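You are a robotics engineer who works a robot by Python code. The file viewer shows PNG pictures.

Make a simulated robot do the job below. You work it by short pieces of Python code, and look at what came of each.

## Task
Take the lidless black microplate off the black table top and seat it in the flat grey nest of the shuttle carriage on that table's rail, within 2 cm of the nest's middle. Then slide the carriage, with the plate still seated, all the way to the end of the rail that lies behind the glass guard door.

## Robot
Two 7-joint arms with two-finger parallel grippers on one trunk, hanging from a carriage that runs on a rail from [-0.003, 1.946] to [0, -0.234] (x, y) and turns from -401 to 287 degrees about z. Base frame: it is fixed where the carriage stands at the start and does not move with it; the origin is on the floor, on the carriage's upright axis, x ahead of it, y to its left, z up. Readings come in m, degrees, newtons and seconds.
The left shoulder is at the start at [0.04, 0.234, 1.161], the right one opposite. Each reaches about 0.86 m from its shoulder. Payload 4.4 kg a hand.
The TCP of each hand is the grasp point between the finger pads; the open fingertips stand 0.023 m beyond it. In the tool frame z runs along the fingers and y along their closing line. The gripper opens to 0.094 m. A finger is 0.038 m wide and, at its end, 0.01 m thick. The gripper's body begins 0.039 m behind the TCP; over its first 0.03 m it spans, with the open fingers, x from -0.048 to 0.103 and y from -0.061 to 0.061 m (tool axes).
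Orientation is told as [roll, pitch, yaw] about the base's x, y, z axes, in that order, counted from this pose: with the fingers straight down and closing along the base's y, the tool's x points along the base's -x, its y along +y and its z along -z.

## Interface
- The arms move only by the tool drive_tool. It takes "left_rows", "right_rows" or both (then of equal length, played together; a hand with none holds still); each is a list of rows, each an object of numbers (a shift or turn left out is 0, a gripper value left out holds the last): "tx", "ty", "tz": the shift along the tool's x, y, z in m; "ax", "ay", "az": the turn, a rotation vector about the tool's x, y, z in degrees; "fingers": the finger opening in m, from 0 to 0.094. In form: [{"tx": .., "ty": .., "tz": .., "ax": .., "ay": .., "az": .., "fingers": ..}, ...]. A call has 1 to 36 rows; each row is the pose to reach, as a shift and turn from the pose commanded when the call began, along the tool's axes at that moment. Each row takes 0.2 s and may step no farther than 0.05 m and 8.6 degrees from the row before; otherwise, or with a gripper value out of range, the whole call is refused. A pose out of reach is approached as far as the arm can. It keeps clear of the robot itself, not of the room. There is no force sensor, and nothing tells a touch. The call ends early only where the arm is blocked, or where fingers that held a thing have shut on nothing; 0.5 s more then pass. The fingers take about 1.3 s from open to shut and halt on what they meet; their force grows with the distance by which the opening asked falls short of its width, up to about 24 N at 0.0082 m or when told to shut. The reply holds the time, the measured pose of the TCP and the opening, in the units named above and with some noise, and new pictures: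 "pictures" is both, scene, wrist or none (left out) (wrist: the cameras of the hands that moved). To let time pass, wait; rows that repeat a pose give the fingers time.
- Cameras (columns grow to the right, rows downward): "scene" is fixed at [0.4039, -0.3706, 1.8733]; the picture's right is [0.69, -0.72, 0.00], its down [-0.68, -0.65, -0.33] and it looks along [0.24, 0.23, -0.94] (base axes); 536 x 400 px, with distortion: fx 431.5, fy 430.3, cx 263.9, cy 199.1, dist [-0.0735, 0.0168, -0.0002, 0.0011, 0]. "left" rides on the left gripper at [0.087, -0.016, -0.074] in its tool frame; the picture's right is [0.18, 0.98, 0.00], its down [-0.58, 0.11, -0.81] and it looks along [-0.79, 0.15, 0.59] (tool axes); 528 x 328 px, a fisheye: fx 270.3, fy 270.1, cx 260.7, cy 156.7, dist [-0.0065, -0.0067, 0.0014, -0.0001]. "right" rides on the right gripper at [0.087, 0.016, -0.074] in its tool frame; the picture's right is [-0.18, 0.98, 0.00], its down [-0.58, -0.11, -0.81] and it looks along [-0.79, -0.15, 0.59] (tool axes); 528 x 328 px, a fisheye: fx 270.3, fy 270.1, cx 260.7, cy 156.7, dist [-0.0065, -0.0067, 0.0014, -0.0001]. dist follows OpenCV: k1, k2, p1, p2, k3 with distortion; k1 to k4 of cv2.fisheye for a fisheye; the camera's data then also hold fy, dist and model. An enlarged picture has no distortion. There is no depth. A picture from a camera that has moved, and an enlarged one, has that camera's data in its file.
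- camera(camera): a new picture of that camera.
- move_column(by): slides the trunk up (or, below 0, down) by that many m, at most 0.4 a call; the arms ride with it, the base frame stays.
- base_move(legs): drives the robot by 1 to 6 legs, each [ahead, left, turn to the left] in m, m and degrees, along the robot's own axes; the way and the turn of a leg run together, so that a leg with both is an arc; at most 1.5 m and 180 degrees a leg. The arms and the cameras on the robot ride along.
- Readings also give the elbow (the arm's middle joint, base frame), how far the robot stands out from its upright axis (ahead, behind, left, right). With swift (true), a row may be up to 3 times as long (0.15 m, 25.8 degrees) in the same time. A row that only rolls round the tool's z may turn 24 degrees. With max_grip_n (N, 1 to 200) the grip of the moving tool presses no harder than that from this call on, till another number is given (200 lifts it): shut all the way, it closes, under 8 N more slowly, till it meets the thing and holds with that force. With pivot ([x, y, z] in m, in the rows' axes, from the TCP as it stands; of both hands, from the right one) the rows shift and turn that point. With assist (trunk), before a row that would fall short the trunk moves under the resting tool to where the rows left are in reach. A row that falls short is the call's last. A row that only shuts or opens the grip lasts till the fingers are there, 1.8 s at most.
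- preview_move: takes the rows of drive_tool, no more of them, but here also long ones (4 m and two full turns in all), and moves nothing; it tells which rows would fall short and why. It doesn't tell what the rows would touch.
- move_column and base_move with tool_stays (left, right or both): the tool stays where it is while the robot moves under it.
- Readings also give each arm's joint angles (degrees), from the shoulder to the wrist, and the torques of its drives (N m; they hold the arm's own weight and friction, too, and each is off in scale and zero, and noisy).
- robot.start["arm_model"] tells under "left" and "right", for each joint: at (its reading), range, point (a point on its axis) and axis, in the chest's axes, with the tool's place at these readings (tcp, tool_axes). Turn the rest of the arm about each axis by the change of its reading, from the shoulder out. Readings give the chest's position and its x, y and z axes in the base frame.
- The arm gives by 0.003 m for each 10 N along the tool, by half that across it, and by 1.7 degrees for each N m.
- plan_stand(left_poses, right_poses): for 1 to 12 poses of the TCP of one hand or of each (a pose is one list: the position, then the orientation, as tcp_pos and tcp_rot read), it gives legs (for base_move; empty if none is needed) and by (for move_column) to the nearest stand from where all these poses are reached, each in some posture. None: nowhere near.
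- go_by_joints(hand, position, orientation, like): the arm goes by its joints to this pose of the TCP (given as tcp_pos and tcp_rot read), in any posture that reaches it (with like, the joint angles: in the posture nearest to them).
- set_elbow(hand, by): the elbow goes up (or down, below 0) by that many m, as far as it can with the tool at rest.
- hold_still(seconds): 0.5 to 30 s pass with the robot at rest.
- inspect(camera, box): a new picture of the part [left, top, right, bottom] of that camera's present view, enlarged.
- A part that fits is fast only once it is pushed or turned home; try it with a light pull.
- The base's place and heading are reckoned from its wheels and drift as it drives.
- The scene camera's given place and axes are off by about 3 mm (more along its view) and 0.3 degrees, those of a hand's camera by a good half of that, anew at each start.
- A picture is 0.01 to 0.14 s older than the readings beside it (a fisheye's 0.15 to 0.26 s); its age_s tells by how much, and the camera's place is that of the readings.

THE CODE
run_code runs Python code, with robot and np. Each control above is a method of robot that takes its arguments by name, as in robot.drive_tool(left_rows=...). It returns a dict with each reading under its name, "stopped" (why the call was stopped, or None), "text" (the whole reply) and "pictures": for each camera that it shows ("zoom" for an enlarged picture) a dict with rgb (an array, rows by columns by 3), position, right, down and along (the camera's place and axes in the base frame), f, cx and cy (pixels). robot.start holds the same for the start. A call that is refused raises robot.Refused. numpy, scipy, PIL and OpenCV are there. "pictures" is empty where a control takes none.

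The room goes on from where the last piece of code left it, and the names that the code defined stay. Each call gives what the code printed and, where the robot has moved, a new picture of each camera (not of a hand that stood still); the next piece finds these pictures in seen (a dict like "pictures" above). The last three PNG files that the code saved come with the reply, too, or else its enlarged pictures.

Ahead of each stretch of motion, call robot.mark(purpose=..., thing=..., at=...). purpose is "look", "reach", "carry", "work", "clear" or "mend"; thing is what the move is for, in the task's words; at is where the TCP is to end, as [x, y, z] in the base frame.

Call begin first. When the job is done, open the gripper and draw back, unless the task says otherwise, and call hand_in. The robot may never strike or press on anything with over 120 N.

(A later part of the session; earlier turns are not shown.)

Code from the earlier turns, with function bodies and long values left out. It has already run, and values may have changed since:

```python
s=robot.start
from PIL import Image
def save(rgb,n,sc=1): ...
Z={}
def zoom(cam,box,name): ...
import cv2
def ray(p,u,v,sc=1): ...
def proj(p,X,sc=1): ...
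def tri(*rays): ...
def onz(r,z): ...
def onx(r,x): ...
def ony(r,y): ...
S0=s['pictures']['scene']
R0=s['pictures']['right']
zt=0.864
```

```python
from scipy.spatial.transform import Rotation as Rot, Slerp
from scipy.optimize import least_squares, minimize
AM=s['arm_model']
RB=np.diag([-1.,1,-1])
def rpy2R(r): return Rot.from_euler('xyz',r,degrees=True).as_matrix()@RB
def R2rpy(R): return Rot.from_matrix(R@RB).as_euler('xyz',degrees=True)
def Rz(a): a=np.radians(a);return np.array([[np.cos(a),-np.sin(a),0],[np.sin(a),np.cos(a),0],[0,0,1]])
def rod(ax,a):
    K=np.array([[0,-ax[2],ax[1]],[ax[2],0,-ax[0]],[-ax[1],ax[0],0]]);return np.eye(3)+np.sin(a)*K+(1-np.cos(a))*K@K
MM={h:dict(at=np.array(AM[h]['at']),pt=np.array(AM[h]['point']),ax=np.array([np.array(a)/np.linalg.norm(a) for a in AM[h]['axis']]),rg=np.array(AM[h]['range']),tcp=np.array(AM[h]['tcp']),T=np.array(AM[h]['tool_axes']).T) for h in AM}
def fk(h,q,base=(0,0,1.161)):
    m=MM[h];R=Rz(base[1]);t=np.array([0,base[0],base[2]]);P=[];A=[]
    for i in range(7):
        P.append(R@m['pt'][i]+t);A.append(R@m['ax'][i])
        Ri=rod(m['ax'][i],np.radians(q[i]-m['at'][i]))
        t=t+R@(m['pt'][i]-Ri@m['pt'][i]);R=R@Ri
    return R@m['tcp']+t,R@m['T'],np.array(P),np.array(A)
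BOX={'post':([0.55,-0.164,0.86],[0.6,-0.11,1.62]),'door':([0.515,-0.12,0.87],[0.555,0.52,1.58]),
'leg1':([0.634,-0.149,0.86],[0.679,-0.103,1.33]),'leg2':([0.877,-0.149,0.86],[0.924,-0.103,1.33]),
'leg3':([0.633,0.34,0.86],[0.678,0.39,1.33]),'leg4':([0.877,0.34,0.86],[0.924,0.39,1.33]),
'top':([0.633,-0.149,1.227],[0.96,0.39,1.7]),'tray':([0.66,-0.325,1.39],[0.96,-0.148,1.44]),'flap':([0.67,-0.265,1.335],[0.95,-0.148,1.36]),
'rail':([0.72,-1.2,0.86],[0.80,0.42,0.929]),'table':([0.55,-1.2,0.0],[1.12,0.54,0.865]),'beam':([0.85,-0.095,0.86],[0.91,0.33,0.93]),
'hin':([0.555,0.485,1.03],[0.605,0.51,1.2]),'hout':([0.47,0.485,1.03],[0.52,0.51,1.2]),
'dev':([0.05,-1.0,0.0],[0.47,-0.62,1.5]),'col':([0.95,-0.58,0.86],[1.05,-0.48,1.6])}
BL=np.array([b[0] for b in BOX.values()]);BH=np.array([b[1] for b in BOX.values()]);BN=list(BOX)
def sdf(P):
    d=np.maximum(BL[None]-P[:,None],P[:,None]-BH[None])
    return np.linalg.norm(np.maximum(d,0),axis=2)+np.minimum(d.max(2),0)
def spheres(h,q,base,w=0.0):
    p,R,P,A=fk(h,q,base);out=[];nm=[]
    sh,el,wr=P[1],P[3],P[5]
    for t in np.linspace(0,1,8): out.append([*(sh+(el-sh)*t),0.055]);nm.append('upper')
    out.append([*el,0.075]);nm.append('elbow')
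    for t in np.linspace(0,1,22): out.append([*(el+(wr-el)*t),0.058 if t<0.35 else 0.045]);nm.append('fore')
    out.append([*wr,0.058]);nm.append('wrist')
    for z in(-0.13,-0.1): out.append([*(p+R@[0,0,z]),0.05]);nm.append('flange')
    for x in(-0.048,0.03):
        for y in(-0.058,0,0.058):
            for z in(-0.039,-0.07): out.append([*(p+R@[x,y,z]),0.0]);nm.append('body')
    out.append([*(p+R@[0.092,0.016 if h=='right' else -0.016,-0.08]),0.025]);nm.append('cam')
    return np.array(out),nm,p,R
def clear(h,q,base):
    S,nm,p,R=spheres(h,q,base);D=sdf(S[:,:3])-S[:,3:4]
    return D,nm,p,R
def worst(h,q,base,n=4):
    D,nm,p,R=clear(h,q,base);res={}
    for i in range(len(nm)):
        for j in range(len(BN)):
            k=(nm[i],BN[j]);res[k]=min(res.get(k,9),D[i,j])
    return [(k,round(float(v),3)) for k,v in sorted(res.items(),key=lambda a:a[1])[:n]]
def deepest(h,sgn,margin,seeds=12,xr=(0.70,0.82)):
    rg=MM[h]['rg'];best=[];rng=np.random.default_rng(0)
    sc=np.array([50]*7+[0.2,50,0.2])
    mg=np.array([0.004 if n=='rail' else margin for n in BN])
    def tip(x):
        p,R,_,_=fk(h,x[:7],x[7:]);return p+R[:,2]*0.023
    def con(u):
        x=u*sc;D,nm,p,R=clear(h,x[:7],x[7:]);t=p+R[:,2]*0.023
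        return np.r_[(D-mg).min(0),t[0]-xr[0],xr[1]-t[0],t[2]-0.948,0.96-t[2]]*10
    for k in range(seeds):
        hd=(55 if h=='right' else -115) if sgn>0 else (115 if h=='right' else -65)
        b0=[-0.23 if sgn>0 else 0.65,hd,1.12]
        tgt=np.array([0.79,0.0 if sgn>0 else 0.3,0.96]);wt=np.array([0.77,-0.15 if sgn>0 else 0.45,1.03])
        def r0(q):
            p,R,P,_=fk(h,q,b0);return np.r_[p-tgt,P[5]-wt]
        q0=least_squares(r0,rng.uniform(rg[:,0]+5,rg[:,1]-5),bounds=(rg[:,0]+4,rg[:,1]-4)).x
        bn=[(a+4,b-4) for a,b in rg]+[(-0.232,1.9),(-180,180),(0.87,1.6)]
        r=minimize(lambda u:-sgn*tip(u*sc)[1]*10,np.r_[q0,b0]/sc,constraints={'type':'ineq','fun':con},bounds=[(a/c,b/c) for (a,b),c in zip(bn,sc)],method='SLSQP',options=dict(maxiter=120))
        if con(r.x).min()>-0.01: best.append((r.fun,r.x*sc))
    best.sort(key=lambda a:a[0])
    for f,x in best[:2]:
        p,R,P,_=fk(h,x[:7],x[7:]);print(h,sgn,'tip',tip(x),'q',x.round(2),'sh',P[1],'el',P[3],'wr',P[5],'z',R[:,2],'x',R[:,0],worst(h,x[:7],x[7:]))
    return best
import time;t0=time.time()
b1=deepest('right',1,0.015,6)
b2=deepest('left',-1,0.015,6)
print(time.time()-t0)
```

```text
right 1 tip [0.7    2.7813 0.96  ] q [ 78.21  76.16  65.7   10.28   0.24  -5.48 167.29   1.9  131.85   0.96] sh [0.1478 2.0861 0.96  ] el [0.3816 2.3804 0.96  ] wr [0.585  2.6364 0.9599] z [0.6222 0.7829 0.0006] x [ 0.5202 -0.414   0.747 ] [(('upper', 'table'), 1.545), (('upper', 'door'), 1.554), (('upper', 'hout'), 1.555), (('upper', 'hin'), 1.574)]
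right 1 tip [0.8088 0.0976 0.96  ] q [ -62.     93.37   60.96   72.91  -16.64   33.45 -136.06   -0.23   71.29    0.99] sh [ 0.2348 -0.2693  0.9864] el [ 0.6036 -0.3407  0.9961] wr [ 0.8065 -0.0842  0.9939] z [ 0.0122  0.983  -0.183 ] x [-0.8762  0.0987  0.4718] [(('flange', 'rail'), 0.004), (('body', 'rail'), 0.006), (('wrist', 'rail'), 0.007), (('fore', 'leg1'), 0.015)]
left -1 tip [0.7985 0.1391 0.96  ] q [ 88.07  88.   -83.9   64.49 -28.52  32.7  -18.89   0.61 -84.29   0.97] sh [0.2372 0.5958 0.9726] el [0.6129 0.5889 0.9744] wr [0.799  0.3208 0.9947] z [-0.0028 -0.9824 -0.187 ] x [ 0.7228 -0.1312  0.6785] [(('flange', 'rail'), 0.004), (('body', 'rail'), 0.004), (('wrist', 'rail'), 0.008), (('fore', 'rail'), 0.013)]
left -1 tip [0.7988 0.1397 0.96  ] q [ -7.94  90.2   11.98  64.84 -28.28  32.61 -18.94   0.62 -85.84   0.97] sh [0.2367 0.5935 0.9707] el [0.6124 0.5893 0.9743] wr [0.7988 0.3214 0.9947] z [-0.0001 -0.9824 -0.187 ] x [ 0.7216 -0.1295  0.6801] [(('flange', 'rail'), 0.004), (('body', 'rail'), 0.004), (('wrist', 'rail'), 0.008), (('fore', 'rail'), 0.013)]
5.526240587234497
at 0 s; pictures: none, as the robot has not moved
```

```python
ST=dict(s)
def upd(r):
    for k,v in r.items():
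        if k!='pictures': ST[k]=v
    return r
def pose(h): return np.array(ST[h+'_tcp_pos']),rpy2R(ST[h+'_tcp_rot'])
def base(): return (ST['chest position'][1],np.degrees(np.arctan2(ST['chest axes'][0][1],ST['chest axes'][0][0])),ST['chest position'][2])
def show(hs=('right',)):
    print('t',ST['time_s'],'stopped',ST['stopped'],'base',ST['robot x, y, heading'],ST['chest position'],np.round(base(),3))
    for h in hs:
        print(h,ST[h+'_tcp_pos'],ST[h+'_tcp_rot'],'w',ST[h+'_width'],'el',ST[h+'_elbow'],'\n q',ST[h+'_joint angles'],'tq',ST[h+'_joint torques'])
        print(' ',worst(h,ST[h+'_joint angles'],base()))
def torows(p0,R0,poses,fing=None):
    rows=[]
    for i,(p,R) in enumerate(poses):
        t=R0.T@(p-p0);a=Rot.from_matrix(R0.T@R).as_rotvec(degrees=True)
        d=dict(tx=t[0],ty=t[1],tz=t[2],ax=a[0],ay=a[1],az=a[2])
        if fing is not None:
            f=fing[i] if hasattr(fing,'__len__') else fing
            if f is not None: d['fingers']=f
        rows.append({k:float(v) for k,v in d.items()})
    return rows
def ease(n):
    t=np.arange(1,n+1)/n;return 0.5-0.5*np.cos(np.pi*t)
def bez(P,t):
    P=[np.array(p,float) for p in P]
    while len(P)>1: P=[a+(b-a)*t for a,b in zip(P,P[1:])]
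    return P[0]
def path(P,Ra,Rb,n):
    sl=Slerp([0,1],Rot.from_matrix([Ra,Rb]))
    return [(bez(P,t),sl(min(t,1)).as_matrix()) for t in ease(n)]
p0,R0_=pose('right')
hover=np.array([0.603,-0.4315,0.975]);Rg=rpy2R([0,0,-44.5])
ps=path([p0,[0.50,-0.40,1.17],hover+[0,0,0.08],hover],R0_,Rg,16)
r=robot.preview_move(right_rows=torows(p0,R0_,ps));print(r)
print(robot.plan_stand(right_poses=[[0.603,-0.4315,0.89,0,0,-44.5],[0.76,-0.395,0.967,0,0,0],[0.76,-0.395,1.0,0,0,0]])['text'])
# frame heights
a=onz(ray(Z['r_frame'],583,655,2),zt);print('frame corner',a)
o,d=ray(Z['r_frame'],347,770,2);t=np.linalg.norm(a[:2]-o[:2])/np.linalg.norm(d[:2]);print('top',o+d*t)
ztop=(o+d*t)[2];print('device corner',onz(ray(Z['r_frame'],258,790,2),ztop))
```

```text
{'stopped': None, 'text': 'every row is in reach', 'every row is in reach': '', 'pictures': {}}
legs: [[0.0002, -0.1485, 0.0], [0.0, 0.0, 60.0]]
by: 0.0
frame corner [ 0.2927 -0.5932  0.864 ]
top [ 0.2935 -0.5932  1.0279]
device corner [ 0.2923 -0.6408  1.0279]
at 0 s; pictures: scene
```

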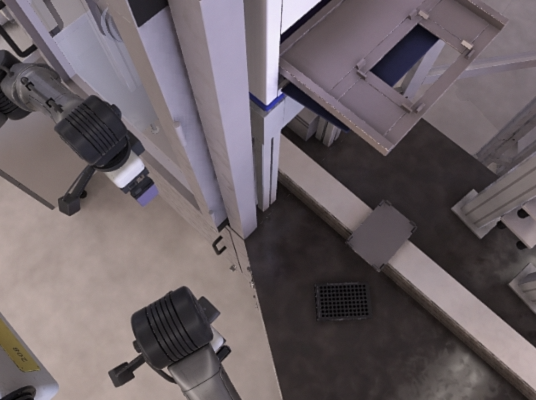

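```python
robot.mark(purpose='reach',thing='lidless black microplate',at=[0.603,-0.4315,0.89])
hover=np.array([0.603,-0.4315,0.955])
ps=path([p0,[0.50,-0.40,1.17],hover+[0,0,0.09],hover],R0_,Rg,15)
r=upd(robot.drive_tool(right_rows=torows(p0,R0_,ps,0.094)));print(r['text']);show()
```

```text
time_s: 3.5
left_tcp_pos: [0.4485, -0.0026, 1.1835]
left_tcp_rot: [0.0, 0.0, 0.0]
left_width: 0.0943
left_joint angles: [94.6, 12.7, -64.8, 98.1, 98.8, -115.2, 88.3]
left_joint torques: [20.79, -2.47, 8.87, -1.28, 0.16, 0.05, 0.1]
left_elbow: [0.4079, 0.2884, 1.2022]
right_tcp_pos: [0.603, -0.4306, 0.9535]
right_tcp_rot: [0.0, 0.1, -44.5]
right_width: 0.0941
right_joint angles: [86.0, 53.3, -91.1, 74.0, -91.1, 85.4, -114.7]
right_joint torques: [18.8, 0.95, 8.5, 0.42, -0.06, -0.02, -0.02]
right_elbow: [0.2877, -0.5177, 1.1422]
right joints allow a turn about the tool's z of: [280.0, -50.0]
trunk travel left (down, up): [-0.298, 0.472]
robot x, y, heading: [-0.0022, 0.0005, -0.2]
stands out: [0.659, 0.094, 0.358, 0.583]
chest position: [-0.0012, -0.0009, 1.1608]
chest axes: [[1.0, 0.0, -0.0001], [0.0, 1.0, 0.0], [0.0001, 0.0, 1.0]]
t 3.5 stopped None base [-0.0022, 0.0005, -0.2] [-0.0012, -0.0009, 1.1608] [-0.001  0.     1.161]
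right [0.603, -0.4306, 0.9535] [0.0, 0.1, -44.5] w 0.0941 el [0.2877, -0.5177, 1.1422] 
 q [86.0, 53.3, -91.1, 74.0, -91.1, 85.4, -114.7] tq [18.8, 0.95, 8.5, 0.42, -0.06, -0.02, -0.02]
  [(('elbow', 'dev'), 0.028), (('fore', 'dev'), 0.045), (('upper', 'dev'), 0.048), (('body', 'rail'), 0.076)]
at 4 s; pictures: scene, right
```

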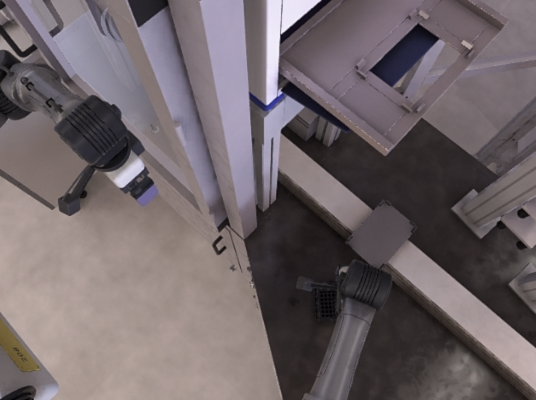

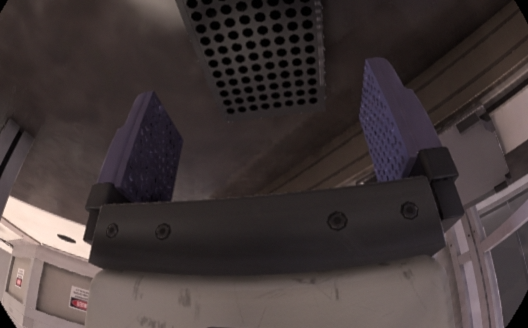

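```python
r=upd(robot.base_move(legs=[[0,0,30]],tool_stays='right'));print(r['text']);show(('right','left'))
zoom('right',[170,0,340,130],'r_plate2');save(Z['r_plate2']['rgb'],'r_plate2.png',2)
```

```text
time_s: 8.4
left_tcp_pos: [0.3903, 0.2221, 1.1842]
left_tcp_rot: [0.1, -0.1, 30.0]
left_width: 0.0943
left_joint angles: [94.7, 12.7, -64.7, 98.0, 98.9, -115.3, 88.3]
left_joint torques: [20.62, -2.88, 8.53, -1.57, 0.14, 0.09, 0.09]
left_elbow: [0.2103, 0.4551, 1.2033]
right_tcp_pos: [0.6028, -0.4308, 0.9546]
right_tcp_rot: [0.0, 0.1, -44.4]
right_width: 0.0941
right_joint angles: [80.8, 102.3, -89.9, 96.0, -89.0, 81.0, -112.0]
right_joint torques: [3.48, 3.82, 9.03, 0.04, 0.1, -0.07, 0.02]
right_elbow: [0.3001, -0.5292, 1.1649]
trunk travel left (down, up): [-0.296, 0.474]
robot x, y, heading: [0.0003, -0.0009, 30.0]
stands out: [0.502, 0.094, 0.358, 0.724]
chest position: [0.0004, 0.0008, 1.1581]
chest axes: [[0.8664, 0.4994, -0.0001], [-0.4994, 0.8664, 0.0], [0.0, 0.0, 1.0]]
t 8.4 stopped None base [0.0003, -0.0009, 30.0] [0.0004, 0.0008, 1.1581] [ 0.001 29.959  1.158]
right [0.6028, -0.4308, 0.9546] [0.0, 0.1, -44.4] w 0.0941 el [0.3001, -0.5292, 1.1649] 
 q [80.8, 102.3, -89.9, 96.0, -89.0, 81.0, -112.0] tq [3.48, 3.82, 9.03, 0.04, 0.1, -0.07, 0.02]
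  [(('elbow', 'dev'), 0.016), (('fore', 'dev'), 0.033), (('upper', 'dev'), 0.036), (('body', 'rail'), 0.076)]
left [0.3903, 0.2221, 1.1842] [0.1, -0.1, 30.0] w 0.0943 el [0.2103, 0.4551, 1.2033] 
 q [94.7, 12.7, -64.7, 98.0, 98.9, -115.3, 88.3] tq [20.62, -2.88, 8.53, -1.57, 0.14, 0.09, 0.09]
  [(('body', 'door'), 0.055), (('wrist', 'door'), 0.067), (('flange', 'door'), 0.075), (('fore', 'door'), 0.08)]
r_plate2 (528, 528, 3) {'position': array([ 0.5526, -0.3579,  1.0283]), 'right': array([ 0.8201,  0.5722, -0.0027]), 'down': array([ 0.3403, -0.484 ,  0.8061]), 'along': array([ 0.46  , -0.6621, -0.5917]), 'f': 709.4, 'cx': 283.0, 'cy': 543.9, 'age_s': 0.198}
at 8 s; pictures: scene, left, r_plate2.png
```

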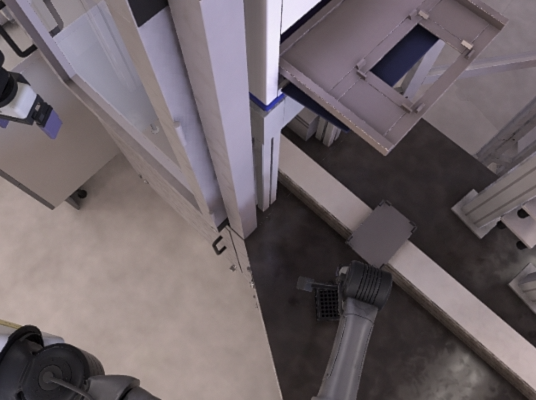

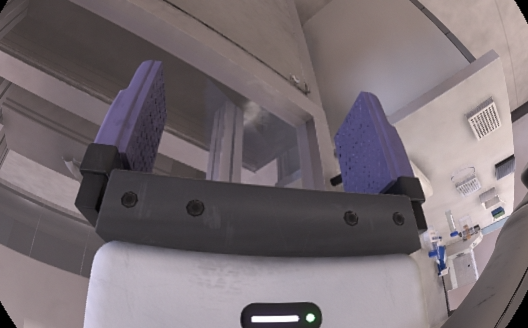

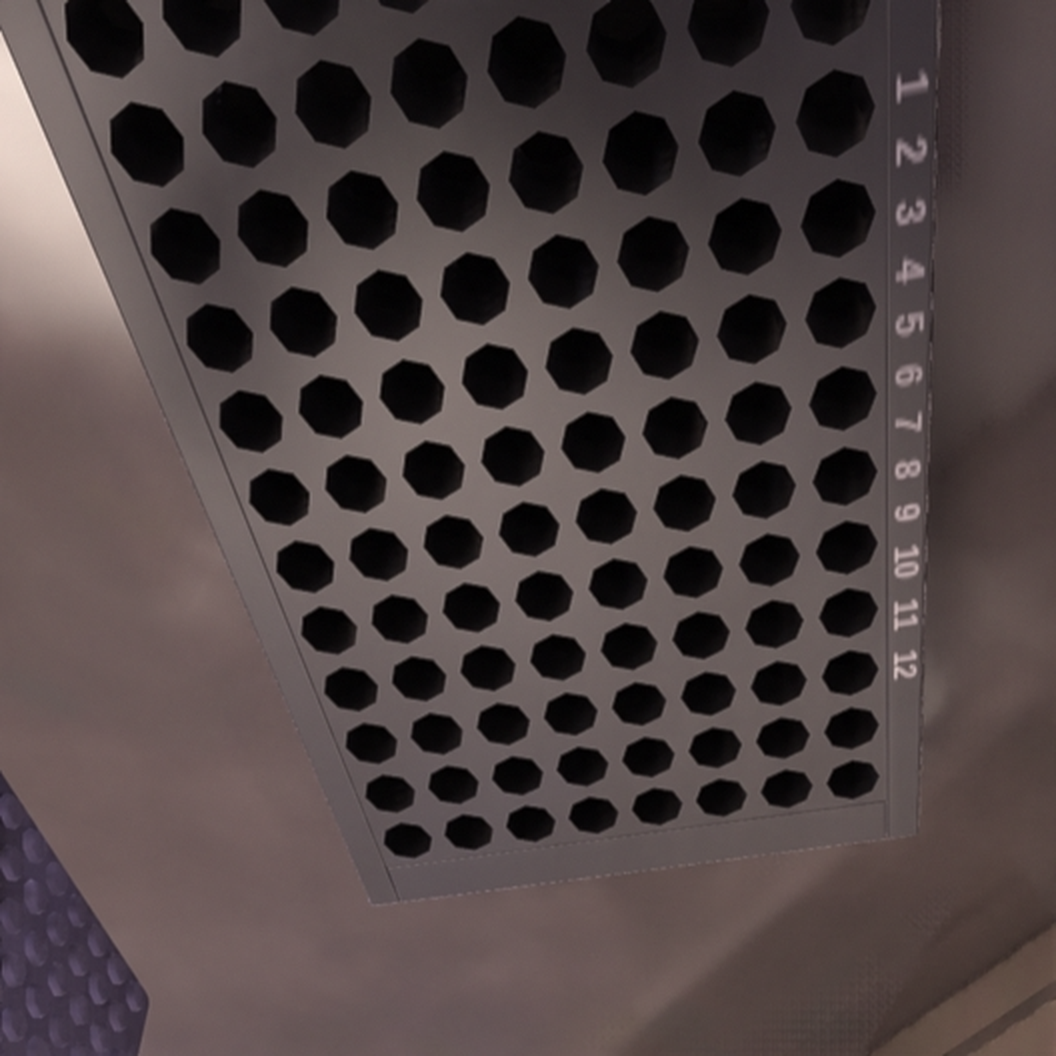

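```python
from scipy import ndimage as ndi
def fitplate(p,x0,thr=None,free_tilt=True,verbose=True):
    g=cv2.cvtColor(np.asarray(p['rgb']).astype(np.uint8),cv2.COLOR_RGB2GRAY).astype(float)
    bg=ndi.grey_closing(g,size=(55,55));m=ndi.binary_opening(g<0.55*bg,iterations=2)
    lab,n=ndi.label(m);C=[]
    for i,sl in enumerate(ndi.find_objects(lab)):
        a=(lab[sl]==i+1)
        if sl[0].start==0 or sl[1].start==0 or sl[0].stop==g.shape[0] or sl[1].stop==g.shape[1]: continue
        if 40<a.sum()<6000 and a.mean()>0.55:
            yy,xx=np.nonzero(a);C.append([xx.mean()+sl[1].start,yy.mean()+sl[0].start])
    C=np.array(C)
    G=np.array([[(i-5.5)*0.009,(j-3.5)*0.009,0] for i in range(12) for j in range(8)])
    def pts(x): return G@Rot.from_euler('xyz',x[3:],degrees=True).as_matrix().T+x[:3]
    x=np.array(x0,float)
    for it,lim in enumerate([12,8,4,2.5]):
        U=proj(p,pts(x));D=np.linalg.norm(U[:,None]-C[None],axis=2);j=D.argmin(1);ok=D.min(1)<lim
        r=least_squares(lambda x:np.r_[(proj(p,pts(x))[ok]-C[j[ok]]).ravel(),(0 if free_tilt else 1000)*x[3:5]],x,x_scale=[.001]*3+[1]*3,loss='soft_l1');x=r.x
    if verbose: print('n',ok.sum(),'rms',np.sqrt(np.mean(r.fun**2)).round(2),x)
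    return x
p=Z['r_plate2']
c=[onz(ray(p,*q,2),0.878) for q in [(853,779),(407,840),(105,35),(835,113)]];print(c)
ax_=np.array([np.cos(np.radians(-44.5)),np.sin(np.radians(-44.5)),0]);c0=(c[0]+c[1])/2-0.0495*ax_;print(c0)
xp=fitplate(p,[*c0,0,0,-44.5]);xp2=fitplate(p,[*c0,0,0,-44.5],free_tilt=False)
print('top corners',[Rz(xp2[5]).T@(onz(ray(p,*q,2),xp2[2])-xp2[:3]) for q in [(371,905),(917,833)]])
S1=seen['scene'];L1=seen['left']
zoom('left',[200,70,345,200],'l1_end');zoom('left',[290,0,528,200],'l1_cart');zoom('scene',[0,40,170,230],'s_cart')
for n in ['l1_end','l1_cart','s_cart']: save(Z[n]['rgb'],n+'.png',2)
```

```text
[array([ 0.6605, -0.4442,  0.878 ]), array([ 0.6159, -0.4896,  0.878 ]), array([ 0.5451, -0.4197,  0.878 ]), array([ 0.6026, -0.3869,  0.878 ])]
[ 0.6029 -0.4322  0.878 ]
n 85 rms 0.05 [  0.6023  -0.4311   0.8794  -0.1947   0.1804 -44.7362]
n 85 rms 0.15 [  0.6023  -0.4312   0.8793  -0.       0.     -44.6831]
top corners [array([ 0.0615, -0.0405,  0.    ]), array([0.0611, 0.0403, 0.    ])]
l1_end (528, 528, 3) {'position': array([0.3215, 0.1648, 1.259 ]), 'right': array([-0.6501,  0.7598,  0.0024]), 'down': array([0.4499, 0.3826, 0.807 ]), 'along': array([ 0.6123,  0.5257, -0.5905]), 'f': 922.0, 'cx': 218.6, 'cy': 345.8, 'age_s': 0.162}
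l1_cart (528, 528, 3) {'position': array([0.3215, 0.1648, 1.259 ]), 'right': array([-0.6501,  0.7598,  0.0024]), 'down': array([0.4499, 0.3826, 0.807 ]), 'along': array([ 0.6123,  0.5257, -0.5905]), 'f': 219.8, 'cx': 56.4, 'cy': 471.2, 'age_s': 0.162}
s_cart (396, 536, 3) {'position': array([ 0.4039, -0.3706,  1.8733]), 'right': array([ 0.6914, -0.7225,  0.    ]), 'down': array([-0.6817, -0.6524, -0.3313]), 'along': array([ 0.2393,  0.229 , -0.9435]), 'f': 864.2, 'cx': 576.3, 'cy': 331.5, 'age_s': 0.066}
at 8 s; pictures: l1_end.png, l1_cart.png, s_cart.png
```

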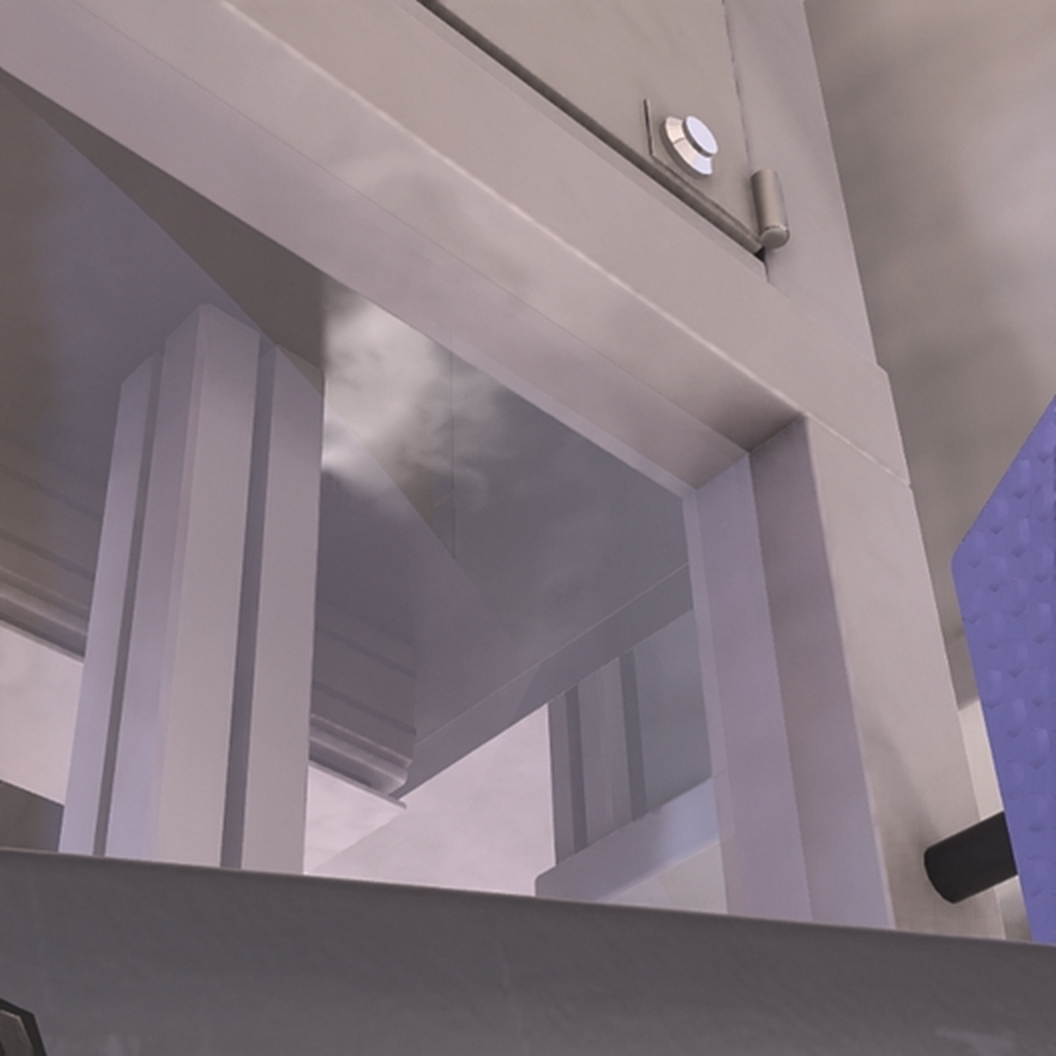

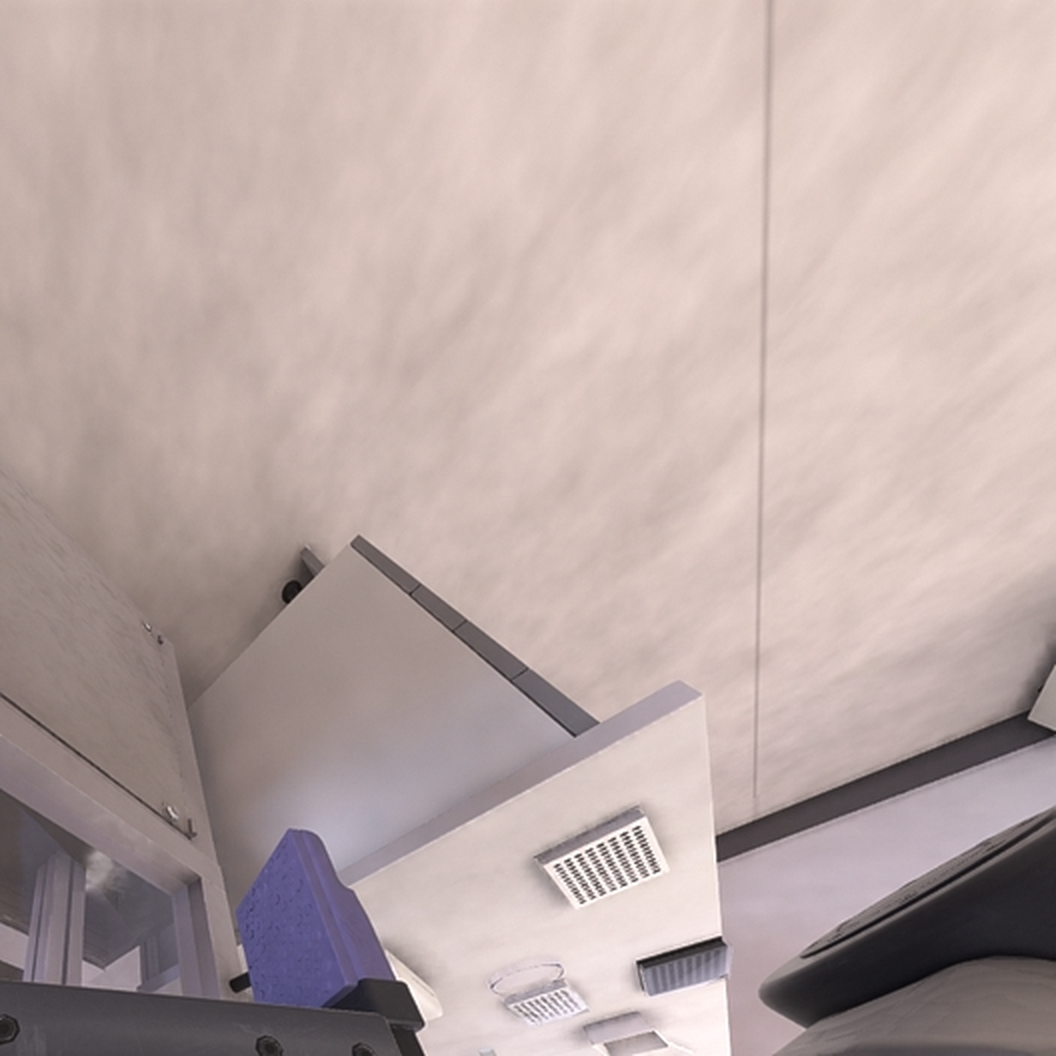

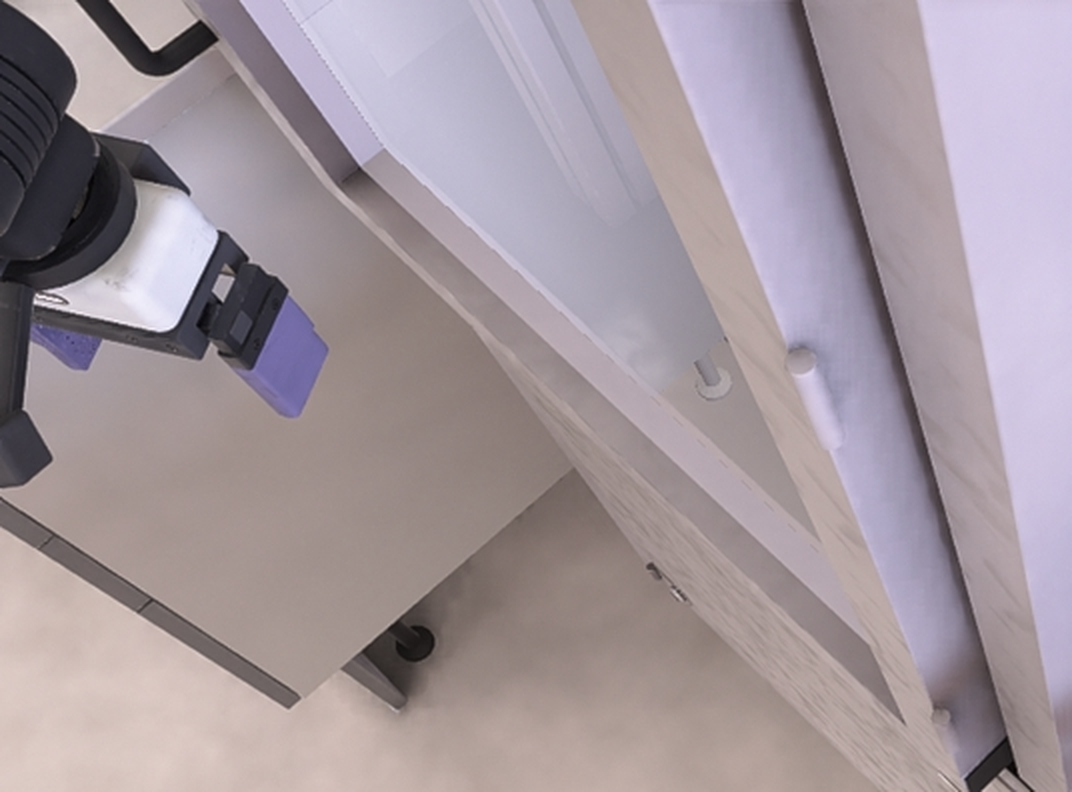

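```python
p0,R0_=pose('right')
g=np.array([0.6023,-0.4311,0.8915]);Rg=rpy2R([0,0,-44.7])
ps=path([p0,g+[0,0,0.035],g],R0_,Rg,7)
r=upd(robot.drive_tool(right_rows=torows(p0,R0_,ps,0.094)));show()
if not r['stopped']:
    r=upd(robot.drive_tool(right_rows=[{'fingers':0.0}],max_grip_n=14));show()
zoom('right',[90,0,450,215],'r_grip');save(Z['r_grip']['rgb'],'r_grip.png',2)
```

```text
t 10.1 stopped None base [0.0003, -0.0009, 30.0] [0.0004, 0.0009, 1.1582] [ 0.001 29.967  1.158]
right [0.6006, -0.4315, 0.8902] [0.0, 0.1, -44.4] w 0.0941 el [0.3089, -0.5243, 1.1659] 
 q [75.9, 100.1, -96.2, 93.9, -88.9, 69.9, -112.2] tq [3.82, 5.06, 8.78, -0.34, -0.04, -0.07, 0.04]
  [(('elbow', 'dev'), 0.021), (('fore', 'dev'), 0.038), (('upper', 'dev'), 0.041), (('body', 'rail'), 0.044)]
t 11.4 stopped None base [0.0003, -0.0009, 30.0] [0.0004, 0.0009, 1.1581] [ 0.001 29.967  1.158]
right [0.6007, -0.4315, 0.8902] [-0.1, 0.0, -44.9] w 0.0806 el [0.3092, -0.5244, 1.1649] 
 q [75.9, 100.1, -96.2, 93.9, -88.9, 69.9, -111.6] tq [4.09, 5.67, 8.92, -0.46, 0.09, -0.05, -0.02]
  [(('elbow', 'dev'), 0.021), (('fore', 'dev'), 0.038), (('upper', 'dev'), 0.041), (('body', 'rail'), 0.044)]
r_grip (528, 528, 3) {'position': array([ 0.5518, -0.3591,  0.9665]), 'right': array([ 0.8244,  0.5662, -0.0014]), 'down': array([ 0.3362, -0.4876,  0.8057]), 'along': array([ 0.4554, -0.6646, -0.5923]), 'f': 282.2, 'cx': 243.5, 'cy': 343.8, 'age_s': 0.217}
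at 11 s; pictures: scene, right, r_grip.png
```

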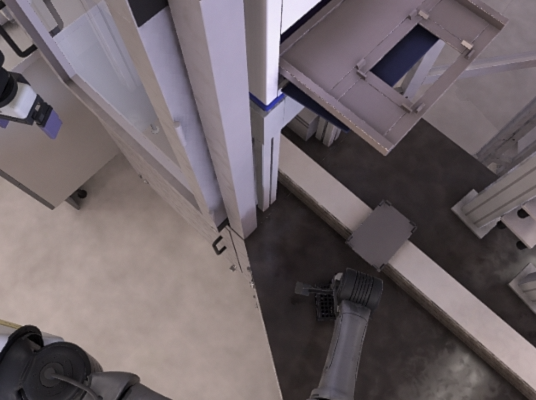

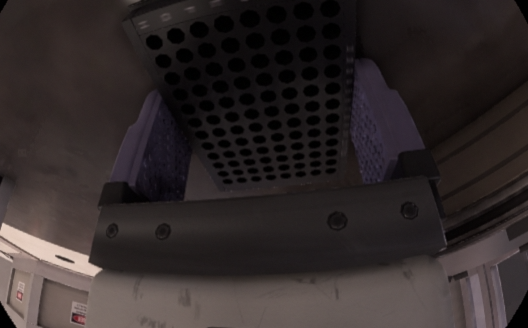

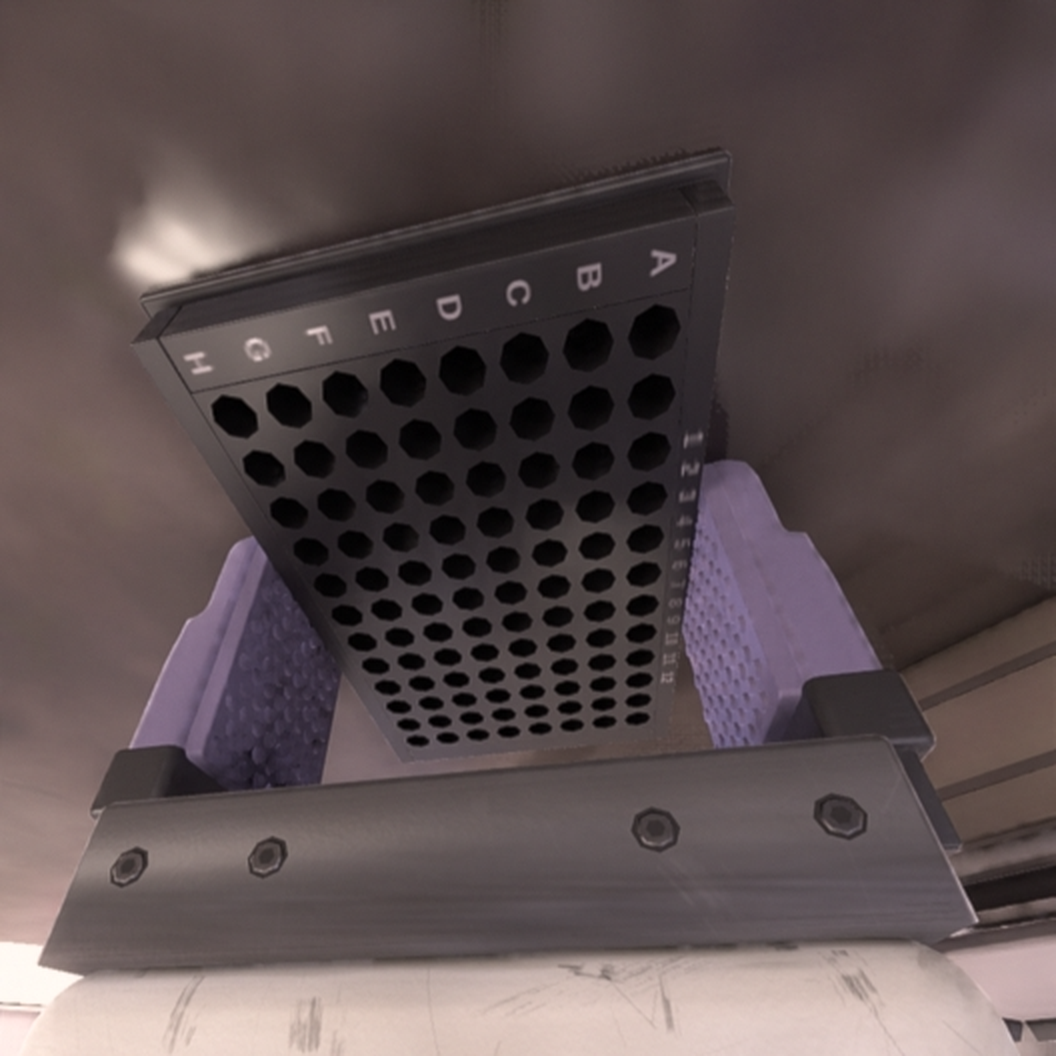

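```python
xg=fitplate(Z['r_grip'],[0.6015,-0.432,0.8793,0,0,-44.8])
p0,R0_=pose('right');print('plate in tool',R0_.T@(xg[:3]-p0))
robot.mark(purpose='carry',thing='lidless black microplate',at=[0.759,-0.395,0.967])
from scipy.interpolate import PchipInterpolator
def spl(P,n,ts=None):
    P=np.array(P,float);d=np.r_[0,np.cumsum(np.linalg.norm(np.diff(P,axis=0),axis=1))];d/=d[-1]
    return PchipInterpolator(d,P)(ease(n) if ts is None else ts)
h2=np.array([0.759,-0.3955,0.988]);Rn=rpy2R([0,0,0])
P=spl([p0,p0+[0,0,0.06],[0.612,-0.429,0.988],[0.65,-0.42,1.008],[0.72,-0.404,1.004],h2],15)
sl=Slerp([0,1],Rot.from_matrix([R0_,Rn]))
ps=[(p,sl(t).as_matrix()) for p,t in zip(P,np.r_[0,0,0,ease(12)])]
print(P)
r=upd(robot.drive_tool(right_rows=torows(p0,R0_,ps)));show()
zoom('right',[90,0,450,215],'r_hov');zoom('scene',[330,180,440,290],'s_hov')
for n in ['r_hov','s_hov']: save(Z[n]['rgb'],n+'.png',2)
```

```text
n 96 rms 0.18 [  0.6024  -0.431    0.881   -0.1469   0.234  -44.72  ]
plate in tool [-0.0009  0.0016  0.0092]
[[ 0.6007 -0.4315  0.8931]
 [ 0.6007 -0.4315  0.9016]
 [ 0.6007 -0.4315  0.9152]
 [ 0.6007 -0.4315  0.9332]
 [ 0.6009 -0.4315  0.9548]
 [ 0.6077 -0.43    0.9801]
 [ 0.623  -0.4264  0.9981]
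 [ 0.6493 -0.4202  1.008 ]
 [ 0.6746 -0.4143  1.0074]
 [ 0.6991 -0.4087  1.006 ]
 [ 0.7202 -0.4039  1.004 ]
 [ 0.7369 -0.4003  0.9993]
 [ 0.7491 -0.3976  0.9935]
 [ 0.7565 -0.396   0.9894]
 [ 0.759  -0.3955  0.988 ]]
t 14.8 stopped None base [0.0003, -0.0009, 30.0] [0.0004, 0.0009, 1.1578] [ 0.001 29.967  1.158]
right [0.7604, -0.394, 0.9887] [-0.2, -0.3, -0.1] w 0.0806 el [0.436, -0.4305, 1.1448] 
 q [81.7, 75.7, -79.4, 57.8, -93.2, 90.9, -168.2] tq [11.81, 3.17, 7.44, 0.75, 0.0, -0.1, 0.04]
  [(('body', 'rail'), 0.098), (('flange', 'rail'), 0.109), (('elbow', 'dev'), 0.116), (('cam', 'rail'), 0.123)]
r_hov (528, 528, 3) {'position': array([ 0.6739, -0.3775,  1.0631]), 'right': array([ 0.1833,  0.983 , -0.0017]), 'down': array([ 0.5796, -0.1068,  0.8078]), 'along': array([ 0.794 , -0.149 , -0.5893]), 'f': 282.2, 'cx': 243.5, 'cy': 343.8, 'age_s': 0.227}
s_hov (396, 536, 3) {'position': array([ 0.4039, -0.3706,  1.8733]), 'right': array([ 0.6914, -0.7225,  0.    ]), 'down': array([-0.6817, -0.6524, -0.3313]), 'along': array([ 0.2393,  0.229 , -0.9435]), 'f': 1526.0, 'cx': -165.0, 'cy': 68.3, 'age_s': 0.095}
at 15 s; pictures: scene, right, r_hov.png, s_hov.png
```

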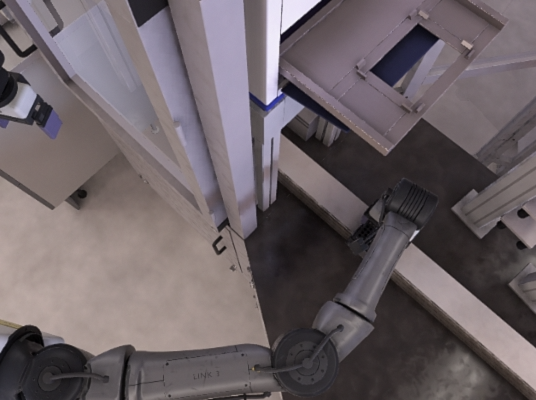

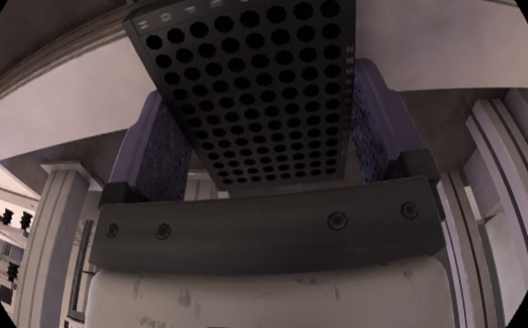

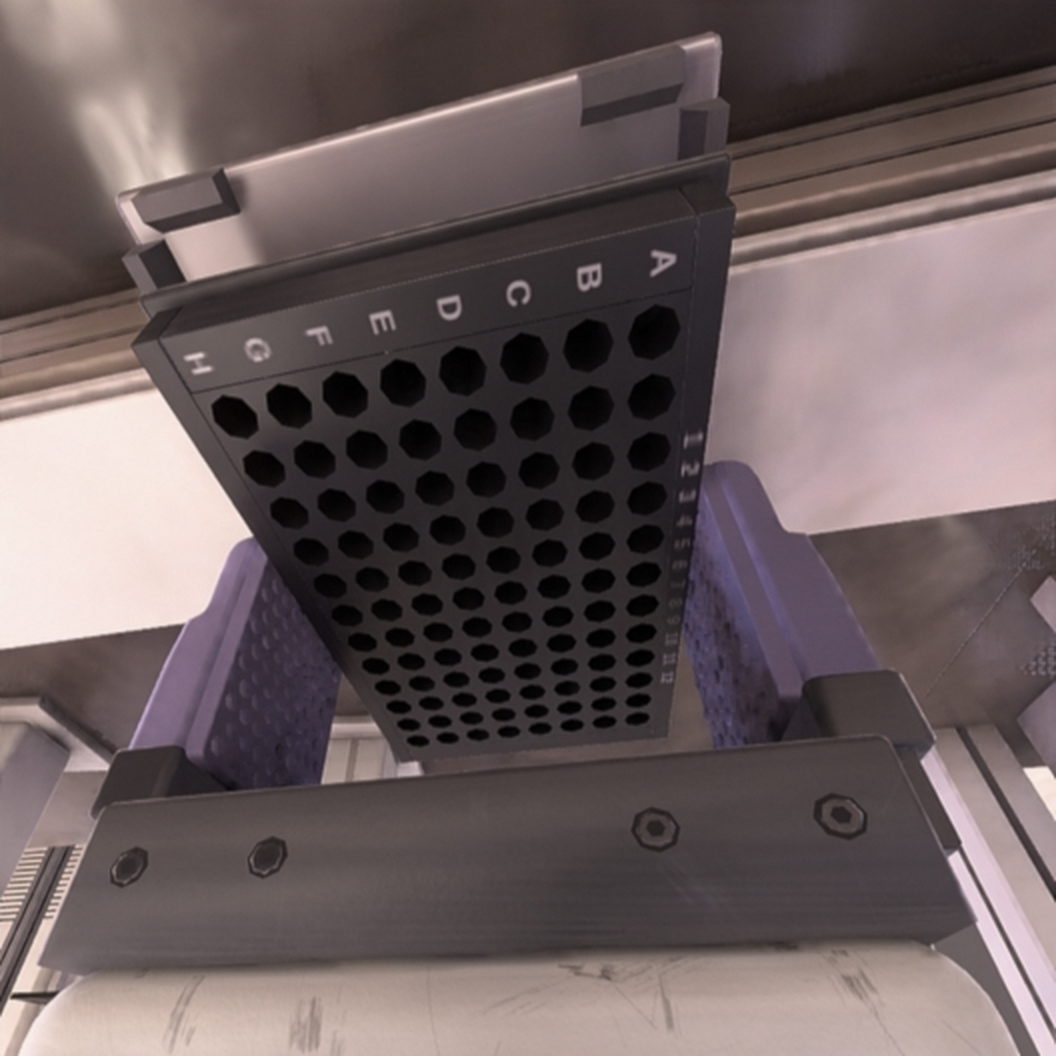

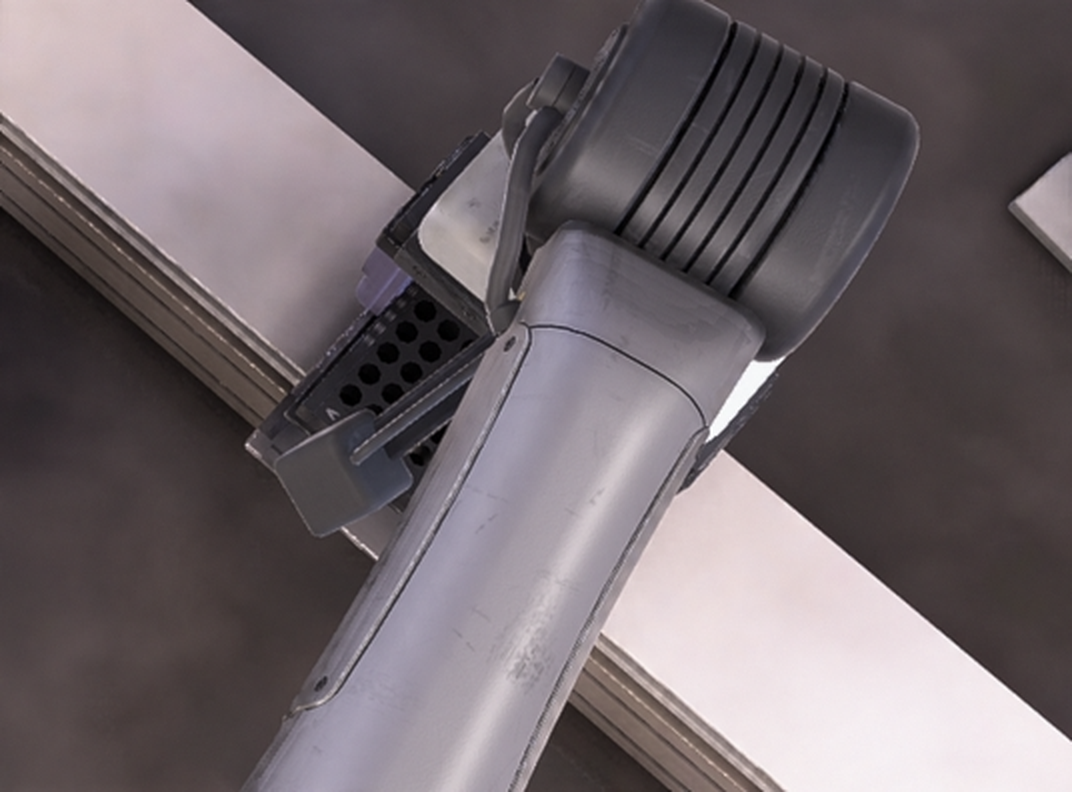

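```python
p=Z['r_hov']
xh=fitplate(p,[0.7613,-0.3924,0.9795,0,0,0])
print('inner base -y guide',tri(ray(p,239,212,2),ray(Z['r_nest'],253,358,2)),tri(ray(p,239,212,2),ray(Z['l_nest'],316,391,2)))
print('outer base -y guide',tri(ray(p,226,166,2),ray(Z['r_nest'],243,333,2)),tri(ray(p,226,166,2),ray(Z['l_nest'],297,372,2)))
print('top inner +y guide',tri(ray(p,583,92,2),ray(Z['r_nest'],618,333,2)),tri(ray(p,686,69,2),ray(Z['r_nest'],713,321,2)))
# scene camera: guide inner base corners
for z in (0.942,):
    Q=np.array([onz(ray(Z['s_nest'],*q,2),z) for q in [(237,456),(278,491),(456,647),(498,684),(552,108),(593,142),(767,285),(809,319),(271,417),(236,451),(541,644),(506,683),(549,105),(514,143),(778,364),(813,325)]]);print(Q)
for z in (0.940,0.942,0.944,0.946):
    Q=np.array([onz(ray(p,*q,2),z) for q in [(678,102),(582,126),(239,212),(164,232),(679,107),(163,238)]]);print(z,Q[:,0],Q[:,1],'mid',Q[:4,1].mean(),'span',Q[0,1]-Q[3,1],Q[1,1]-Q[2,1])
    print('  rail',[onz(ray(p,*q,2),z-0.013)[0].round(4) for q in [(0,422),(150,385),(730,268),(1055,200),(0,649),(180,625),(810,533),(1055,503)]])
im=Image.fromarray(p['rgb']).crop((40,0,400,200)).resize((1440,800),Image.BICUBIC);im.save('c.png')
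```

```text
n 93 rms 0.1 [ 0.7609 -0.3927  0.9779 -0.1746  0.0211  0.2322]
inner base -y guide (array([ 0.6953, -0.4252,  0.9421]), array([0.0008, 0.0008])) (array([ 0.6954, -0.4245,  0.9416]), array([0.0001, 0.0001]))
outer base -y guide (array([ 0.6896, -0.4248,  0.9415]), array([0.0012, 0.0012])) (array([ 0.6893, -0.4234,  0.9424]), array([0.0003, 0.0003]))
top inner +y guide (array([ 0.6905, -0.3679,  0.9492]), array([0.0007, 0.0007])) (array([ 0.6909, -0.3538,  0.9487]), array([0.0007, 0.0007]))
[[ 0.6967 -0.3508  0.942 ]
 [ 0.6969 -0.3642  0.942 ]
 [ 0.697  -0.422   0.942 ]
 [ 0.697  -0.4354  0.942 ]
 [ 0.826  -0.3503  0.942 ]
 [ 0.8261 -0.3639  0.942 ]
 [ 0.8264 -0.4207  0.942 ]
 [ 0.8266 -0.4342  0.942 ]
 [ 0.7105 -0.3505  0.942 ]
 [ 0.6975 -0.3498  0.942 ]
 [ 0.7123 -0.4369  0.942 ]
 [ 0.6986 -0.4367  0.942 ]
 [ 0.8261 -0.3492  0.942 ]
 [ 0.8115 -0.3491  0.942 ]
 [ 0.8115 -0.4357  0.942 ]
 [ 0.826  -0.4359  0.942 ]]
0.94 [0.6958 0.6958 0.6956 0.6958 0.6964 0.6965] [-0.3522 -0.3667 -0.4252 -0.4396 -0.352  -0.4403] mid -0.3959227406889595 span 0.08740670862395916 0.05843108980514461
  rail [np.float64(0.7248), np.float64(0.7236), np.float64(0.7243), np.float64(0.7242), np.float64(0.7998), np.float64(0.8001), np.float64(0.7978), np.float64(0.7992)]
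0.942 [0.6954 0.6954 0.6953 0.6954 0.696  0.6961] [-0.3526 -0.3669 -0.4244 -0.4386 -0.3524 -0.4393] mid -0.3956234272740292 span 0.08598661587620998 0.05748176259466292
  rail [np.float64(0.7241), np.float64(0.7229), np.float64(0.7236), np.float64(0.7235), np.float64(0.7979), np.float64(0.7982), np.float64(0.796), np.float64(0.7974)]
0.944 [0.6951 0.695  0.6949 0.6951 0.6956 0.6958] [-0.353  -0.3671 -0.4236 -0.4376 -0.3528 -0.4383] mid -0.39532411385909894 span 0.08456652312846086 0.05653243538418129
  rail [np.float64(0.7233), np.float64(0.7221), np.float64(0.7228), np.float64(0.7228), np.float64(0.7961), np.float64(0.7964), np.float64(0.7942), np.float64(0.7955)]
0.946 [0.6947 0.6947 0.6946 0.6947 0.6953 0.6954] [-0.3534 -0.3673 -0.4228 -0.4366 -0.3532 -0.4373] mid -0.39502480044416866 span 0.08314643038071173 0.05558310817369966
  rail [np.float64(0.7226), np.float64(0.7214), np.float64(0.7221), np.float64(0.722), np.float64(0.7942), np.float64(0.7945), np.float64(0.7923), np.float64(0.7937)]
at 15 s; pictures: c.png
```

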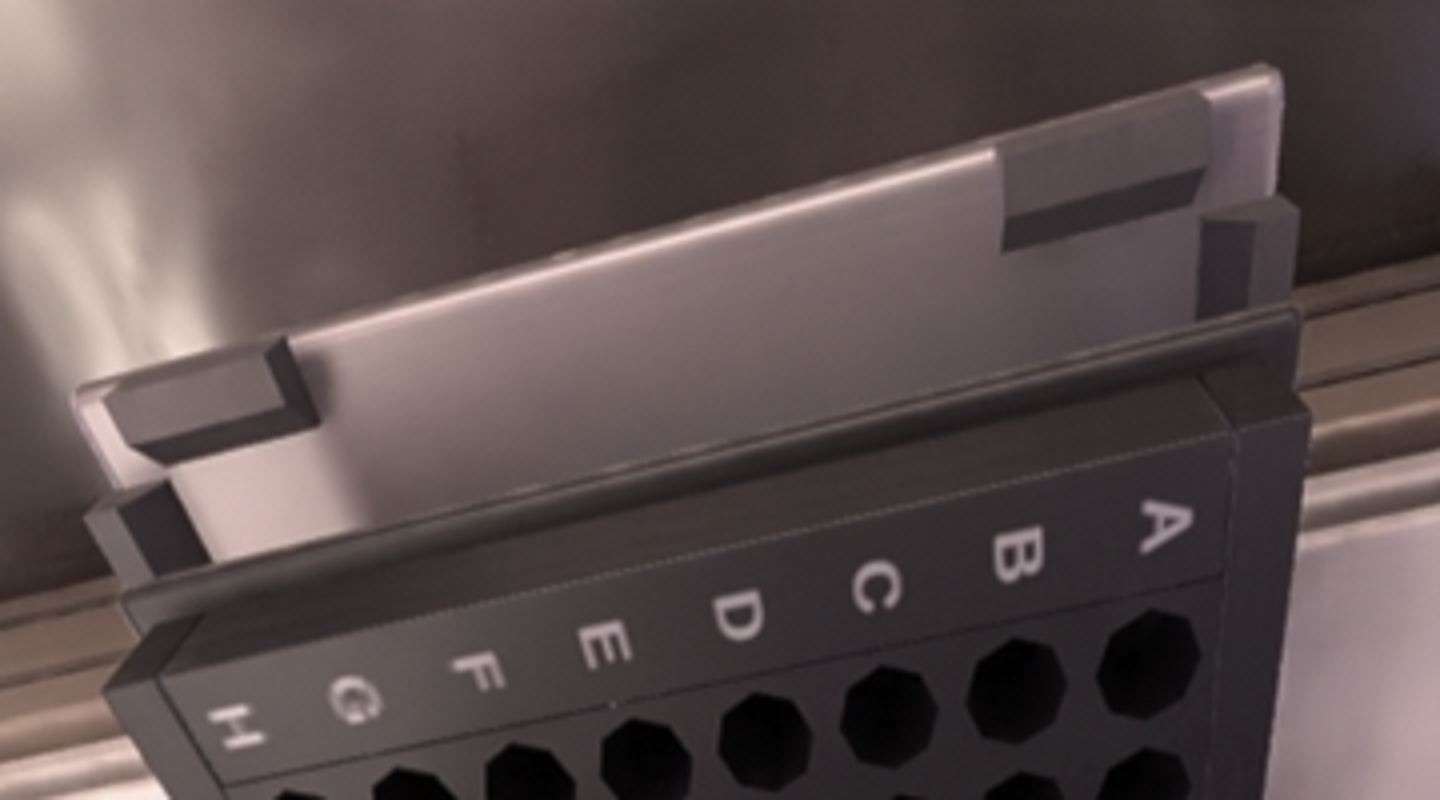

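```python
p0,R0_=pose('right');pin=R0_.T@(xh[:3]-p0)
d=np.array([-0.0009,-0.003,-0.017])
ps=path([p0,p0+d*[1,1,0.3],p0+d],R0_,R0_,5)
r=upd(robot.drive_tool(right_rows=torows(p0,R0_,ps)));show()
p1,R1=pose('right');print('plate',p1+R1@pin)
zoom('right',[90,0,450,215],'r_hov2')
Image.fromarray(Z['r_hov2']['rgb']).crop((40,0,400,200)).resize((1440,800),Image.BICUBIC).save('c.png')
```

```text
t 16.2 stopped None base [0.0003, -0.0009, 30.0] [0.0004, 0.0009, 1.1578] [ 0.001 29.967  1.158]
right [0.7591, -0.3972, 0.972] [-0.2, -0.3, -0.1] w 0.0806 el [0.4319, -0.4329, 1.1443] 
 q [79.6, 76.0, -79.8, 57.8, -92.3, 88.6, -168.4] tq [11.52, 4.32, 7.39, 0.53, 0.07, -0.12, 0.02]
  [(('body', 'rail'), 0.081), (('flange', 'rail'), 0.092), (('cam', 'rail'), 0.108), (('elbow', 'dev'), 0.114)]
plate [ 0.7596 -0.3959  0.9612]
r_hov2 (528, 528, 3) {'position': array([ 0.6731, -0.3806,  1.0461]), 'right': array([ 0.1835,  0.983 , -0.0004]), 'down': array([ 0.579 , -0.1077,  0.8082]), 'along': array([ 0.7944, -0.1485, -0.5889]), 'f': 282.2, 'cx': 243.5, 'cy': 343.8, 'age_s': 0.198}
at 16 s; pictures: scene, right, r_hov2.png, c.png
```

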